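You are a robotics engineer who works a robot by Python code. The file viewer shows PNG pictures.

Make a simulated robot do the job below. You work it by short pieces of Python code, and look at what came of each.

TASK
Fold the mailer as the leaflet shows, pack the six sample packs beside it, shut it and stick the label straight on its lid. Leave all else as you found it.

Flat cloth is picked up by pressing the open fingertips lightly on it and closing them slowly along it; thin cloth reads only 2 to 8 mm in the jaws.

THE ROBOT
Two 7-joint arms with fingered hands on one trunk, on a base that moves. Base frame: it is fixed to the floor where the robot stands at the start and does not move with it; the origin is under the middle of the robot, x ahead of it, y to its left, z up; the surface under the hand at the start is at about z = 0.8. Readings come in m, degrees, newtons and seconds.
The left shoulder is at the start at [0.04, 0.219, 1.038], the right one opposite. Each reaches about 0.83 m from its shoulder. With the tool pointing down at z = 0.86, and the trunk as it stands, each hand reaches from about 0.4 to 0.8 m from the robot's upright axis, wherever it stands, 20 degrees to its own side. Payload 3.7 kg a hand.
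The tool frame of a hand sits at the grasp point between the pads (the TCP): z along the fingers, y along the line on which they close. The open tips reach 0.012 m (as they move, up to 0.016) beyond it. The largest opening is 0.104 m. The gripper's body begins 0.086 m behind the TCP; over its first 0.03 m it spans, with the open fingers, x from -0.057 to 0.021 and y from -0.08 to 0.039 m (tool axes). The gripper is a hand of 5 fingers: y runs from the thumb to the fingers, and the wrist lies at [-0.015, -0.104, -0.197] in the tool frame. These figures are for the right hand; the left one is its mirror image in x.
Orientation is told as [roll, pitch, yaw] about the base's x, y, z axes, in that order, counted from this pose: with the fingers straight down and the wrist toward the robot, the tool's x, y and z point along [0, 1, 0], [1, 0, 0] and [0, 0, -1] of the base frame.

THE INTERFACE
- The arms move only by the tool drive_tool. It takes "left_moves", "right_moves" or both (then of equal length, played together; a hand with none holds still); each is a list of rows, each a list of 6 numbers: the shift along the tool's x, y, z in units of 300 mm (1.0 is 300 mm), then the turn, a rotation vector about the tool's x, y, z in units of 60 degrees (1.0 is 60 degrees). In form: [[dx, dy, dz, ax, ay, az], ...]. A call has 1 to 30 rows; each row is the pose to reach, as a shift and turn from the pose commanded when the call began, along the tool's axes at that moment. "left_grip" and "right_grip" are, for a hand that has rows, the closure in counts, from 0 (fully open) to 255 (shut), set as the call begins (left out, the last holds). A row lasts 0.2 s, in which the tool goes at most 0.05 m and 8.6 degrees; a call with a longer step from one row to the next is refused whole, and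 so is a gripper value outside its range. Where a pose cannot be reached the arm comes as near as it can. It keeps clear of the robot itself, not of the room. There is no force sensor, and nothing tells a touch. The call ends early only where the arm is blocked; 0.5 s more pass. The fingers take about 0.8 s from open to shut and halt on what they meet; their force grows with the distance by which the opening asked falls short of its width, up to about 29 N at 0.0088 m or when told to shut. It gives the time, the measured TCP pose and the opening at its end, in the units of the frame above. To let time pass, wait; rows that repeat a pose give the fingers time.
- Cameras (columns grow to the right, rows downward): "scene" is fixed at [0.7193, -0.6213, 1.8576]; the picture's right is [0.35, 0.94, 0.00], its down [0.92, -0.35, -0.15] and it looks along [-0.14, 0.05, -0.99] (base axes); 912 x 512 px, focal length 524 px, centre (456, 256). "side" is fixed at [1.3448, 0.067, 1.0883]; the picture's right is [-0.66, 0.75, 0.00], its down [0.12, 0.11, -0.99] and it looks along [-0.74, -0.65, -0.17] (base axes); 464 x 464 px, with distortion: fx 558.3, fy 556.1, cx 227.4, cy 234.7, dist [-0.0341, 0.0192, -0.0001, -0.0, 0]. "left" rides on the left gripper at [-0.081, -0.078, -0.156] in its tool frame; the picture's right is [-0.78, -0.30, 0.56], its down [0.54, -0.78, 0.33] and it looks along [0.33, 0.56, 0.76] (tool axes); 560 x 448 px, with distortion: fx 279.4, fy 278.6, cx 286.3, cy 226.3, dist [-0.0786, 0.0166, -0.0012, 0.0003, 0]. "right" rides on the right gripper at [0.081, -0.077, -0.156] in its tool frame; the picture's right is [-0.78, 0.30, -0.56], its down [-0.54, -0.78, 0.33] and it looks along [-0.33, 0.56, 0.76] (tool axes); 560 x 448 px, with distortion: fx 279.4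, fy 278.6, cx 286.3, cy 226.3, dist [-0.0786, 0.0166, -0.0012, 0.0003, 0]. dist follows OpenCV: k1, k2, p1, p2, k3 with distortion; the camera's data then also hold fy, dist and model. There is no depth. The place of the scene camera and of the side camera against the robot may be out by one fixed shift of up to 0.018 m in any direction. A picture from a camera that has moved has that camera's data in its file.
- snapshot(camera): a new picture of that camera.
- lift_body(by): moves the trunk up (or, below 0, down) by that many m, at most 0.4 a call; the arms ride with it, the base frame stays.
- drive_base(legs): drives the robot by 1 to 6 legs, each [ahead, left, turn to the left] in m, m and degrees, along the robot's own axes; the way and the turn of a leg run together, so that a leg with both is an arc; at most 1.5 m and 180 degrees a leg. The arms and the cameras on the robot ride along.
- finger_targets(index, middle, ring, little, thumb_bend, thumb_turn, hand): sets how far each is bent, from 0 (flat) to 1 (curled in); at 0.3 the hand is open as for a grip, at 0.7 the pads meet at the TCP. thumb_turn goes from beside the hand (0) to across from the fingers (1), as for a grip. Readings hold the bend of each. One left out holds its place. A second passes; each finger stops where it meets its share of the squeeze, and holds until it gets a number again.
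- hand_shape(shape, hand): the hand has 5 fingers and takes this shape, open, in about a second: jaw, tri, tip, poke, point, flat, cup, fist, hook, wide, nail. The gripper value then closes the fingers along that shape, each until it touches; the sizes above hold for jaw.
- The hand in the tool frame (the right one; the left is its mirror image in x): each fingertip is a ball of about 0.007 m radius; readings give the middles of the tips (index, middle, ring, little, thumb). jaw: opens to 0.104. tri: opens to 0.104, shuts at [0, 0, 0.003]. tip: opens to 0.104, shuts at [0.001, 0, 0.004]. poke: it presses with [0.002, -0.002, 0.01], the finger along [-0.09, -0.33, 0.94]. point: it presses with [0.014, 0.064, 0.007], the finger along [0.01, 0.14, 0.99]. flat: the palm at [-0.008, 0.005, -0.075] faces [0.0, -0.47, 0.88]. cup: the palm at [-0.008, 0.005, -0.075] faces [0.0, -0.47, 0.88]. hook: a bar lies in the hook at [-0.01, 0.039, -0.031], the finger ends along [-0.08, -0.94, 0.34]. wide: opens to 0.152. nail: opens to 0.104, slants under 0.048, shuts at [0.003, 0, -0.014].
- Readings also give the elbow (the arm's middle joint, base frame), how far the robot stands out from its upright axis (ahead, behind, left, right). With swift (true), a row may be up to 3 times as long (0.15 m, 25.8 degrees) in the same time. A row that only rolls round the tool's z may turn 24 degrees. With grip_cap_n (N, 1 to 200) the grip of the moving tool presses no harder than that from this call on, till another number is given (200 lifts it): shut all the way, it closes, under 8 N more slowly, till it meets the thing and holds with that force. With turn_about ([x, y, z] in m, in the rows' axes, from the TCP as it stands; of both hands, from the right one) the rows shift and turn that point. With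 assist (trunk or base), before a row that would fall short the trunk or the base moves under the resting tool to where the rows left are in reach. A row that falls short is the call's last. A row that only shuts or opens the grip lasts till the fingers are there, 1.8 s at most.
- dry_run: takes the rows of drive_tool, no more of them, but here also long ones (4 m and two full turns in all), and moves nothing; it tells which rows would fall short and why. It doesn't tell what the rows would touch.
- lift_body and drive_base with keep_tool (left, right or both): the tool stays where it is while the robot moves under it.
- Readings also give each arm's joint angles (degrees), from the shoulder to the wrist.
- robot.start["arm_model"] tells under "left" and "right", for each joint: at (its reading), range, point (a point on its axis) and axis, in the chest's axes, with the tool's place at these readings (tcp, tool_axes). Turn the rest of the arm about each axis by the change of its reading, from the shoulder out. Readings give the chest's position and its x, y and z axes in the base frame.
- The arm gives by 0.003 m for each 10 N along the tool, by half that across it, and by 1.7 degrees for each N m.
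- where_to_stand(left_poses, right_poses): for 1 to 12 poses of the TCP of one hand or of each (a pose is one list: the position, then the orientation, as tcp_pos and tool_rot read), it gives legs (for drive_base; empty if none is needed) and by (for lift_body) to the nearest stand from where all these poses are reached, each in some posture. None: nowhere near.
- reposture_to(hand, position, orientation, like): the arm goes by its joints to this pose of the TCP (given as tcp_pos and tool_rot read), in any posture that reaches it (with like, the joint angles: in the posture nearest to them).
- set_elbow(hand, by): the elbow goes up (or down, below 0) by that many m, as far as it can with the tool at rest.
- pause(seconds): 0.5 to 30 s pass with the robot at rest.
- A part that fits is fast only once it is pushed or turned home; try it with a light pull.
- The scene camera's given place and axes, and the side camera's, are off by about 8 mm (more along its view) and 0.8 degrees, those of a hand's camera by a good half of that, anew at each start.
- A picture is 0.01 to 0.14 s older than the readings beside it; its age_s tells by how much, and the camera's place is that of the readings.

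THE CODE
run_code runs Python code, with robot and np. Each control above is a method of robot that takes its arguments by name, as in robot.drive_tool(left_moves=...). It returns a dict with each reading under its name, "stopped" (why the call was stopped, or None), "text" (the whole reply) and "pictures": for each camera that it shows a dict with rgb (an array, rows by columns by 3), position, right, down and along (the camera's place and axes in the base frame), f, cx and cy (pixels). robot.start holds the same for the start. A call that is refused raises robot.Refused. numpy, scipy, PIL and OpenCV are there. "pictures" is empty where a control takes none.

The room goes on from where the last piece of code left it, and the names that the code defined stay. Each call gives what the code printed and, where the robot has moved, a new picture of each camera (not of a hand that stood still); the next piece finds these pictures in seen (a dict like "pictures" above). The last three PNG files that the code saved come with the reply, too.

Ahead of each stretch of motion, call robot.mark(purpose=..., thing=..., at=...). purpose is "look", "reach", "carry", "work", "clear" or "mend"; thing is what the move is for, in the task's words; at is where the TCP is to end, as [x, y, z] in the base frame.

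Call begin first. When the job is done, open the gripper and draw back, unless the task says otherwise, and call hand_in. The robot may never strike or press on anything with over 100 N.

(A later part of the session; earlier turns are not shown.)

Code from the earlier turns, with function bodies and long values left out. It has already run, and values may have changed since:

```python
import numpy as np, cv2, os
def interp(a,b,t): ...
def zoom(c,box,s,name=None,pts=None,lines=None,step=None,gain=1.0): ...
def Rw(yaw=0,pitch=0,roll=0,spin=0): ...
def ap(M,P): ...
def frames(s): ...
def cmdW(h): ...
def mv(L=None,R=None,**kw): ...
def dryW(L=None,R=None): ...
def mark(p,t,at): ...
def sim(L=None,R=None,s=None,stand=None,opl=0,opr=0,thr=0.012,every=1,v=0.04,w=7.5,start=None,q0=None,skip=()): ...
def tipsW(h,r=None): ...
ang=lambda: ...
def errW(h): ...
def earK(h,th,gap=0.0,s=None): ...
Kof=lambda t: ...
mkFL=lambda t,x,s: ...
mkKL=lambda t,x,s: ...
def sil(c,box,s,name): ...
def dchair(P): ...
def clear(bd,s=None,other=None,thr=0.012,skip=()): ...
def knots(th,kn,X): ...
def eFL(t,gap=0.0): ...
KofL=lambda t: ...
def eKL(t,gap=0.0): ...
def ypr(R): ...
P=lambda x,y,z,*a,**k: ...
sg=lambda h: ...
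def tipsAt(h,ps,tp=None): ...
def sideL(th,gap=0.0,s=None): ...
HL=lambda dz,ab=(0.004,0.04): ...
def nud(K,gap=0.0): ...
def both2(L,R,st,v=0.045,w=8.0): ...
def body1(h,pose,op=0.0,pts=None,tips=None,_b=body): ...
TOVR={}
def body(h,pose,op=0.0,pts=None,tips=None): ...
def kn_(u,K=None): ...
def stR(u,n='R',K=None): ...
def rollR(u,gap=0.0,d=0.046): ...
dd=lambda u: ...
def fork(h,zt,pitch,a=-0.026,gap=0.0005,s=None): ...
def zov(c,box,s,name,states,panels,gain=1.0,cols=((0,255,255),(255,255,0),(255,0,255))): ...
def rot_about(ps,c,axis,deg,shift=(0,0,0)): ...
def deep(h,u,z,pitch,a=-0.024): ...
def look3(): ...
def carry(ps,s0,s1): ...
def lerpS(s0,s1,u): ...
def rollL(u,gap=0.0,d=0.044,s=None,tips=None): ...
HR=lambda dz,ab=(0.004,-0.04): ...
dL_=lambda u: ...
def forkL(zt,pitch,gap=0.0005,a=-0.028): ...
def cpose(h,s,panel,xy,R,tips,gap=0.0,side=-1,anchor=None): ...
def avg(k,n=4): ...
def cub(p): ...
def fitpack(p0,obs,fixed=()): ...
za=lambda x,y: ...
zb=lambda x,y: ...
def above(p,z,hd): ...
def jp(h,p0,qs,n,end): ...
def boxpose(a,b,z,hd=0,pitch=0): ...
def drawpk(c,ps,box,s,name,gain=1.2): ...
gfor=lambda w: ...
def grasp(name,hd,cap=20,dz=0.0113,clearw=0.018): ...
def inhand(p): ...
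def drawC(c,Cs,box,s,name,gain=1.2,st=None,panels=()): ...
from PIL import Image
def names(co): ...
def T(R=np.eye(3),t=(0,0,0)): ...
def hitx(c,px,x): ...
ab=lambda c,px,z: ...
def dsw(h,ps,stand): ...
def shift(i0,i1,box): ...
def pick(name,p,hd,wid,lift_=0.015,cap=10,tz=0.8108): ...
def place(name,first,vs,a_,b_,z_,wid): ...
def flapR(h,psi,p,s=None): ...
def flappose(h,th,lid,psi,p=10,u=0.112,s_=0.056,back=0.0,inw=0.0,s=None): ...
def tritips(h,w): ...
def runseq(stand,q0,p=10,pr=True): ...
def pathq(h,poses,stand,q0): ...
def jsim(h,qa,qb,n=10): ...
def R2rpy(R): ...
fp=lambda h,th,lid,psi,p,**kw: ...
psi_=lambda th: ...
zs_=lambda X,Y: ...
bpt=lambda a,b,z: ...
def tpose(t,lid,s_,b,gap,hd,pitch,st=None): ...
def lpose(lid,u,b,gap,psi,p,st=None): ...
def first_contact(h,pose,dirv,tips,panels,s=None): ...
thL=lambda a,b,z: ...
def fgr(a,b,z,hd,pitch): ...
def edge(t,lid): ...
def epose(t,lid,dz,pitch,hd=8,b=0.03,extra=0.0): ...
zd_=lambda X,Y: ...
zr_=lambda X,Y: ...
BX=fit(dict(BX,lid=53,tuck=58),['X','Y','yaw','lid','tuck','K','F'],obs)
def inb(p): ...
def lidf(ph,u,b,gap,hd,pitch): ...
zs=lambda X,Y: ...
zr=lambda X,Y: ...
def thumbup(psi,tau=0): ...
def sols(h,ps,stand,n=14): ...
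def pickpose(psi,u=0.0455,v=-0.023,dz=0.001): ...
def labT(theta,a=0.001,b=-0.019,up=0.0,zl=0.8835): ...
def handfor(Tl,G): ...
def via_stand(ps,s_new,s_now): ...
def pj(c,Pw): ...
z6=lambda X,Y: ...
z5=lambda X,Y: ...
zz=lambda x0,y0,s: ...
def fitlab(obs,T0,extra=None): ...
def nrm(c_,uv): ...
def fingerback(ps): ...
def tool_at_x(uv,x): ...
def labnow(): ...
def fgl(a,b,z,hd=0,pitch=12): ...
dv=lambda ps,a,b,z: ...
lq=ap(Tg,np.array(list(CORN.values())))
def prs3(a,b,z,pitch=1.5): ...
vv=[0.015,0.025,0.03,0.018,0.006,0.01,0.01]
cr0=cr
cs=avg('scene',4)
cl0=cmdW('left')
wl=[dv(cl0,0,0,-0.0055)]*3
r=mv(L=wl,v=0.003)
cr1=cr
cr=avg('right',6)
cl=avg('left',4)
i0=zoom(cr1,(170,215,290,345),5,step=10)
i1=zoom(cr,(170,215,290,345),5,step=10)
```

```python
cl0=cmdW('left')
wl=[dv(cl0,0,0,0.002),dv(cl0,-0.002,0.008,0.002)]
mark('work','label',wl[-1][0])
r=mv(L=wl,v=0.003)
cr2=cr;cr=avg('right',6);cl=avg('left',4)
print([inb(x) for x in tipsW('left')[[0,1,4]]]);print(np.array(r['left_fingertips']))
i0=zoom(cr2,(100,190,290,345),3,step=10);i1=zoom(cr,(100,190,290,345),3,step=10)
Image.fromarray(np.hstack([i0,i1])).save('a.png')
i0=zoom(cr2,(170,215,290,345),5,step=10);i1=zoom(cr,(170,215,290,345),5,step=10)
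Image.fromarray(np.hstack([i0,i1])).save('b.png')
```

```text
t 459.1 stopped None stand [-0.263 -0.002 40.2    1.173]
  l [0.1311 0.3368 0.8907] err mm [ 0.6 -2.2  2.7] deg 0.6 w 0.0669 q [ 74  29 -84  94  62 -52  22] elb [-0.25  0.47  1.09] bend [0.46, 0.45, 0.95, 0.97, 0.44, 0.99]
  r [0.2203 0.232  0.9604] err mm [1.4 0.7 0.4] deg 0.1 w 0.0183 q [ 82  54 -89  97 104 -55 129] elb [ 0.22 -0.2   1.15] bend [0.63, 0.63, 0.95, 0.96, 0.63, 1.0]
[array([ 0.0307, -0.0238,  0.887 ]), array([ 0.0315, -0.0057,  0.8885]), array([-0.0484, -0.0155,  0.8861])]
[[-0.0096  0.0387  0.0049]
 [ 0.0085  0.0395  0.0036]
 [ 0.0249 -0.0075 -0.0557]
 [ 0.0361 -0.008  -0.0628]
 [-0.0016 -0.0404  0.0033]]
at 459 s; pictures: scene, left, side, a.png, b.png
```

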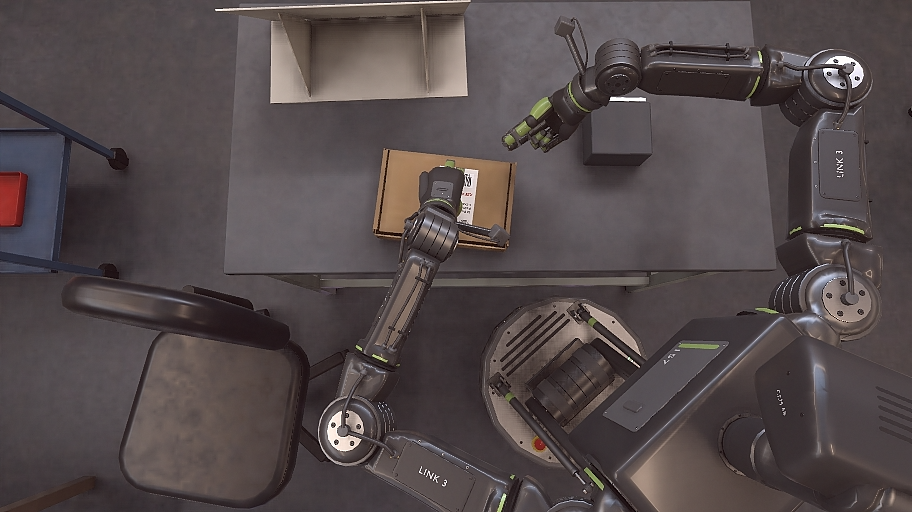

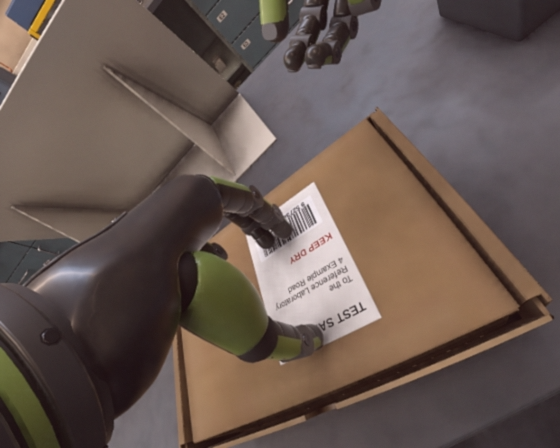

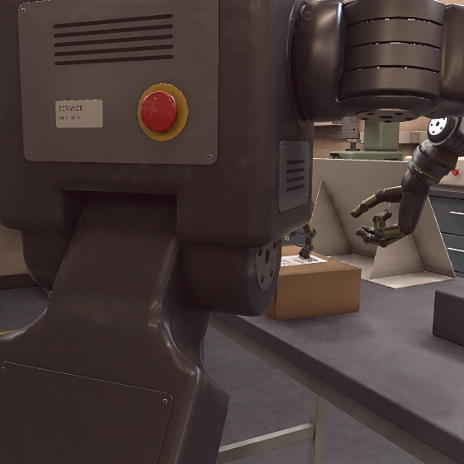

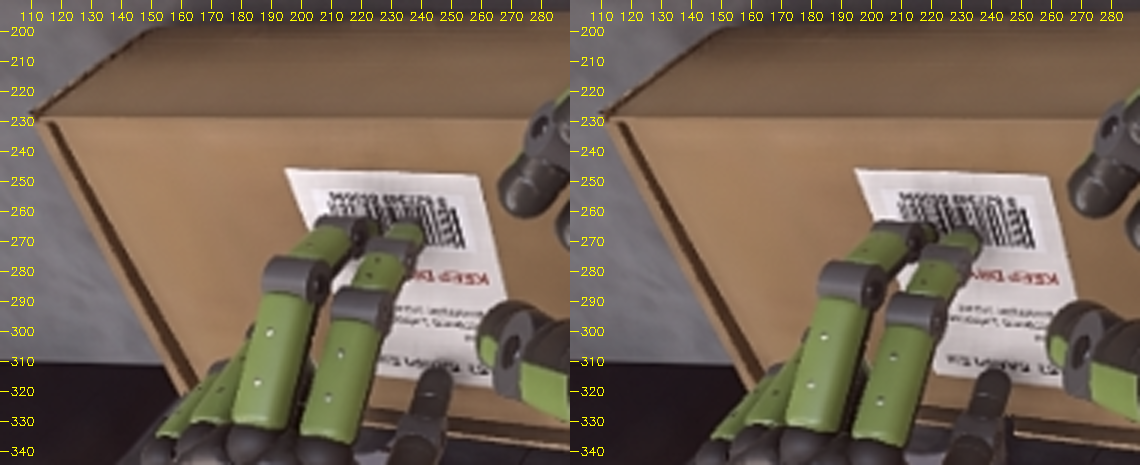

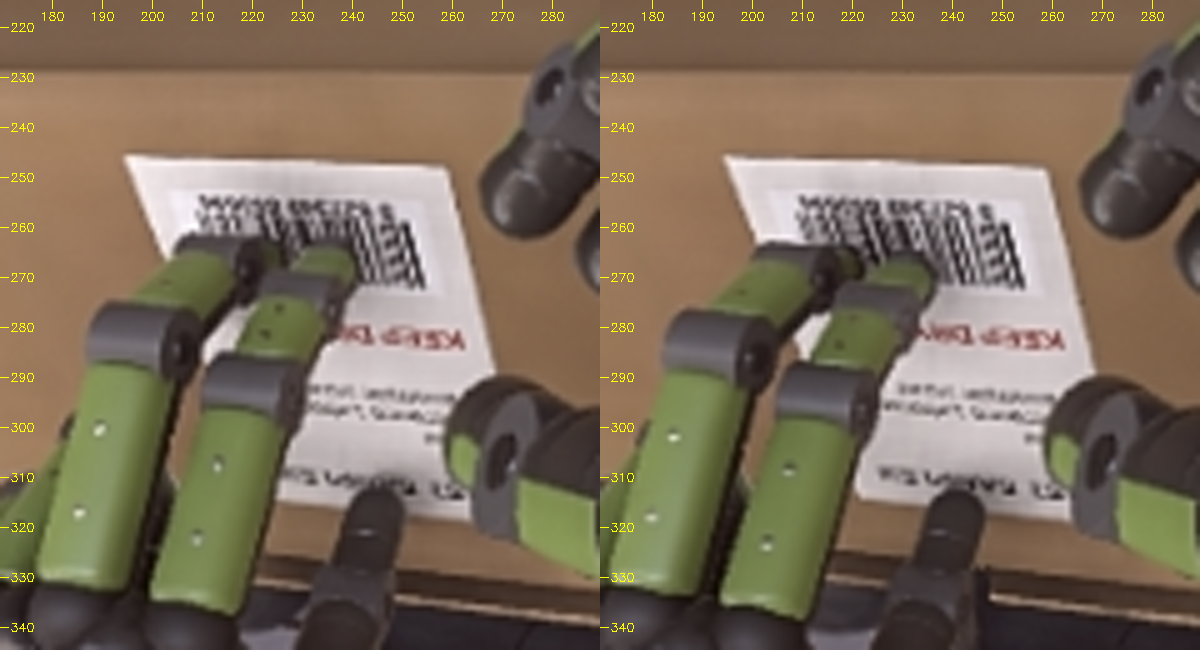

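```python
cl0=cmdW('left');c0=cmdW('right')
endL=(np.array([-0.01,0.44,1.01]),Rw(yaw=5,pitch=12))
endR=(np.array([0.15,0.03,1.04]),interp(c0,(c0[0],Rw(yaw=40,pitch=12)),0.35)[1])
w1L=[dv(cl0,0,-0.002,0.028)];w1R=[dv(c0,0,-0.008,0.025)]
w2L=[dv(cl0,-0.03,0.02,0.07),endL];w2R=[dv(c0,-0.005,-0.05,0.06),endR]
TOVR['left']=tritips('left',0.104);TOVR['right']=tritips('right',0.104)
sim(L=w1L+w2L,R=w1R+w2R,s=BX,opl=1,opr=1,thr=0.03,v=[0.015,0.035,0.04],every=1)
dryW(L=w1L+w2L,R=w1R+w2R)
mark('clear','label',endL[0])
r=mv(L=w1L,R=w1R,v=0.015,quiet=True)
r=mv(L=w2L,R=w2R,v=[0.035,0.04],gl=0,gr=0)
```

```text
0 l [0.13  0.338 0.902] [ 75  29 -84  95  63 -54  23] F/tip:17 K/tip:28 lid/tip:6 lid/fing:29 tuck/tip:9 | r [0.218 0.227 0.973] [ 83  55 -88  99 104 -57 130] K/tip:30 sR/tip:30
1 l [0.13  0.337 0.916] [ 76  29 -83  96  64 -55  23] F/tip:27 lid/tip:20 tuck/tip:22 | r [0.218 0.223 0.985] [ 84  56 -88  99 105 -58 130] 
2 l [0.117 0.35  0.937] [ 78  32 -82  98  67 -57  21]  | r [0.213 0.203 1.003] [ 86  60 -87 103 106 -60 131] 
3 l [0.103 0.363 0.958] [ 80  35 -80 100  70 -59  20]  | r [0.208 0.182 1.02 ] [ 88  64 -86 107 107 -62 131] 
4 l [0.084 0.375 0.967] [ 79  40 -79 105  69 -58  22]  | r [0.198 0.157 1.023] [ 89  68 -86 112 105 -64 128] 
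5 l [0.065 0.388 0.975] [ 79  45 -78 109  68 -57  23]  | r [0.188 0.132 1.027] [ 91  72 -85 117 103 -67 125] 
6 l [0.047 0.401 0.984] [ 79  50 -77 113  68 -56  25]  | r [0.179 0.106 1.03 ] [ 92  76 -85 122 101 -70 122] 
7 l [0.028 0.414 0.993] [ 78  55 -76 116  67 -55  26]  | r [0.169 0.081 1.033] [ 93  80 -84 126  99 -72 118] 
8 l [0.009 0.427 1.001] [ 78  59 -75 119  68 -54  26]  | r [0.16  0.055 1.037] [ 95  84 -83 131  98 -74 114] 
9 l [-0.01  0.44  1.01] [ 77  64 -74 121  68 -52  27]  | r [0.15 0.03 1.04] [ 96  89 -82 135  97 -77 109] 
DRY: every row is in reach
t 462.4 stopped None stand [-0.264 -0.002 40.2    1.176]
  l [-0.0106  0.4413  1.007 ] err mm [-0.6  1.3 -3. ] deg 0.1 w 0.0947 q [ 76  65 -73 121  68 -51  26] elb [-0.44  0.5   1.15] bend [0.31, 0.3, 0.95, 0.96, 0.37, 0.97]
  r [0.1515 0.0313 1.0401] err mm [1.5 1.3 0.1] deg 0.4 w 0.1037 q [ 94  88 -79 135  96 -77 110] elb [ 0.13 -0.37  1.18] bend [0.3, 0.3, 0.95, 0.96, 0.3, 0.97]
at 463 s; pictures: scene, right, left, side
```

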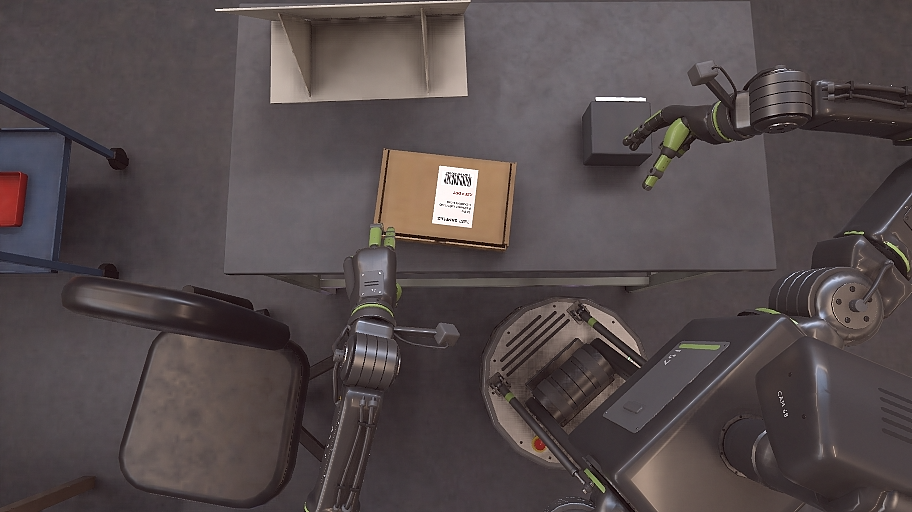

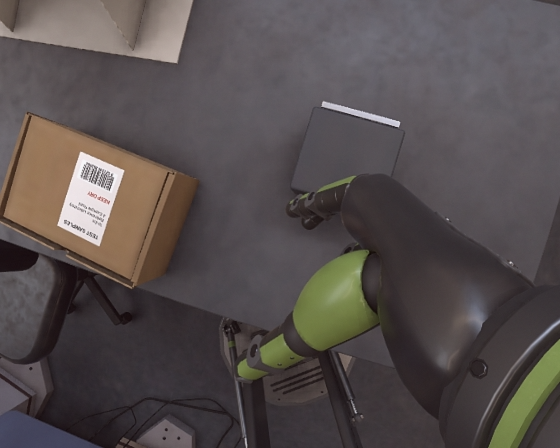

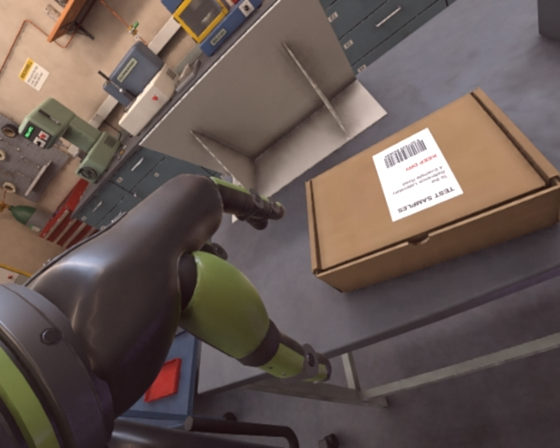

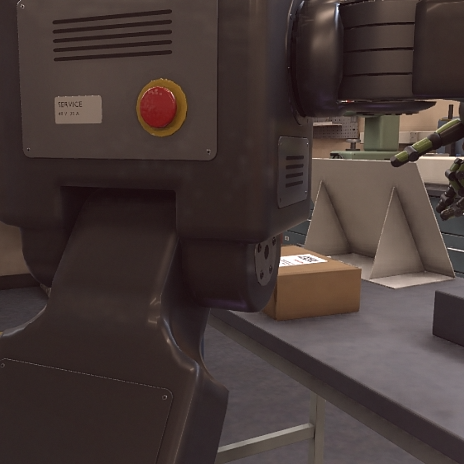

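```python
cs=avg('scene',8);cl=avg('left',6);cr=avg('right',6);cd=avg('side',6)
# top view of the lid, rectified
def rect(c_,z,res=0.0005):
    A_,B_=np.meshgrid(np.arange(0.11,-0.11,-res),np.arange(0.15,-0.15,-res),indexing='ij')
    Pw=ap(frames(BX)['base'],np.c_[A_.ravel(),B_.ravel(),np.zeros(A_.size)]);Pw[:,2]=z-0.008*(0.08-A_.ravel())*1.5
    uv=pj(c_,Pw).astype(np.float32);return cv2.remap(c_['rgb'],uv[:,0].reshape(A_.shape),uv[:,1].reshape(A_.shape),cv2.INTER_CUBIC)
ims=[rect(c_,0.8825) for c_ in (cs,cl)]
for im in ims:
    m=(im[...,2].astype(int)>165).astype(np.uint8);cn=max(cv2.findContours(m,cv2.RETR_EXTERNAL,cv2.CHAIN_APPROX_NONE)[0],key=cv2.contourArea)
    (x_,y_),(w_,h_),an=cv2.minAreaRect(cn);print('label a %.4f b %.4f size %.3f %.3f angle %.2f'%(0.11-y_*0.0005,0.15-x_*0.0005,w_*0.0005,h_*0.0005,an))
Image.fromarray(np.hstack(ims)).save('a.png')
s0=robot.start['pictures']['scene']['rgb']
Image.fromarray(np.vstack([s0,cs['rgb']])).save('b.png')
zoom(cl,(290,70,560,310),4,'c.png',gain=1.25)
```

```text
label a 0.0024 b -0.0191 size 0.077 0.116 angle 0.60
label a 0.0008 b -0.0195 size 0.077 0.117 angle 0.35
at 473 s; pictures: a.png, b.png, c.png
```

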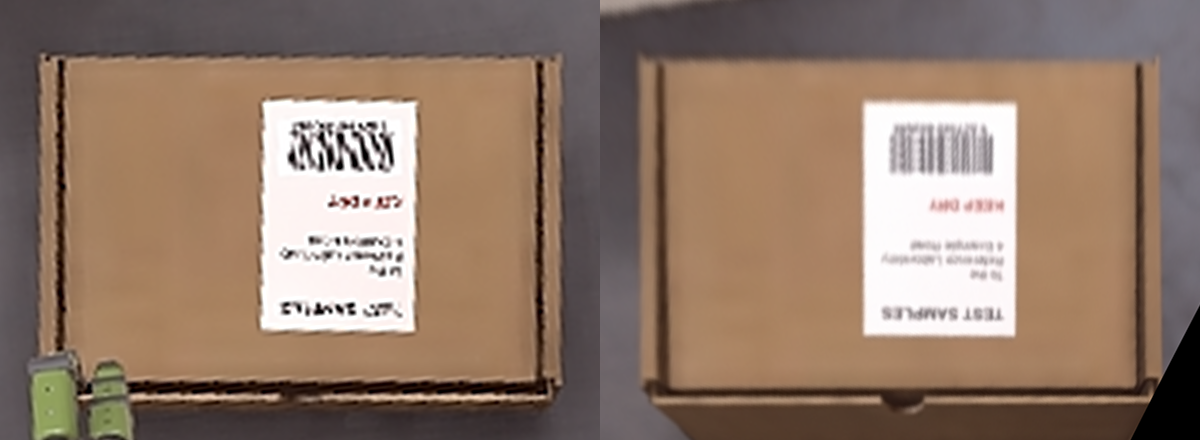

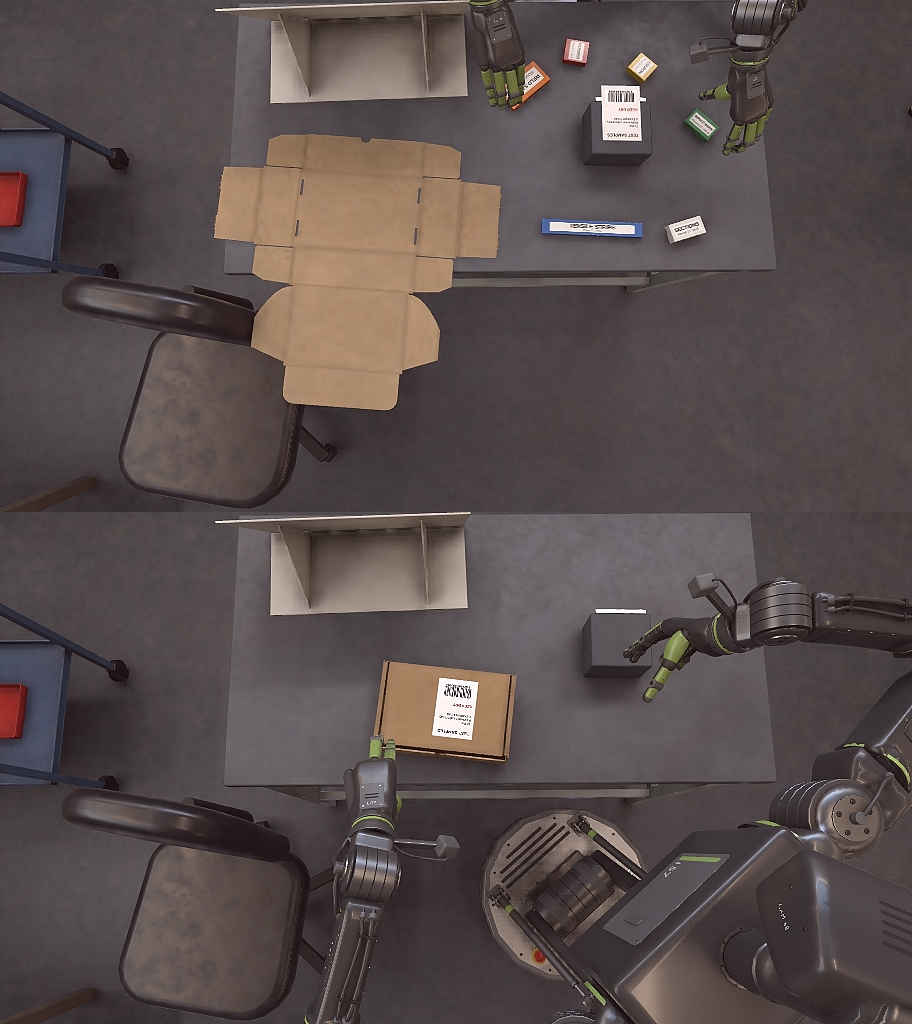

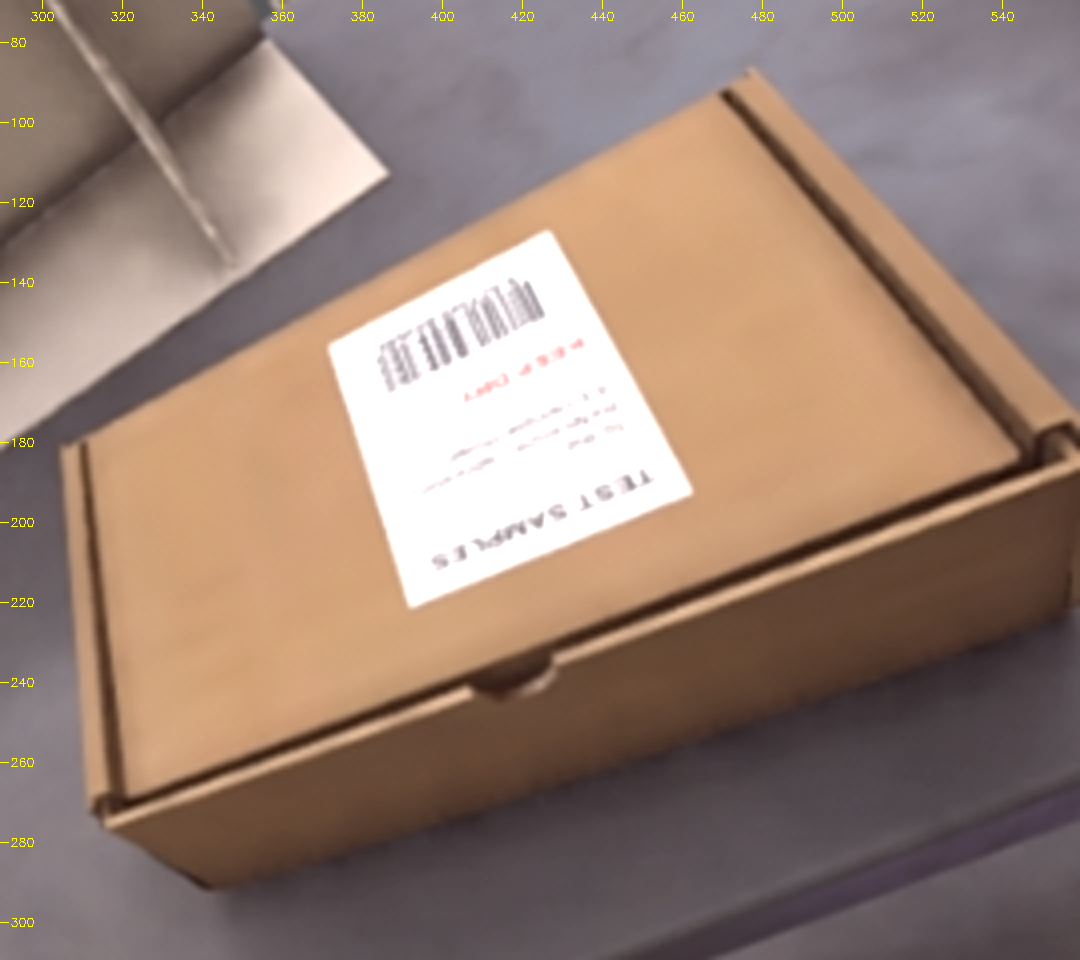

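Request:
hand_in()

```text
Handed in.
```

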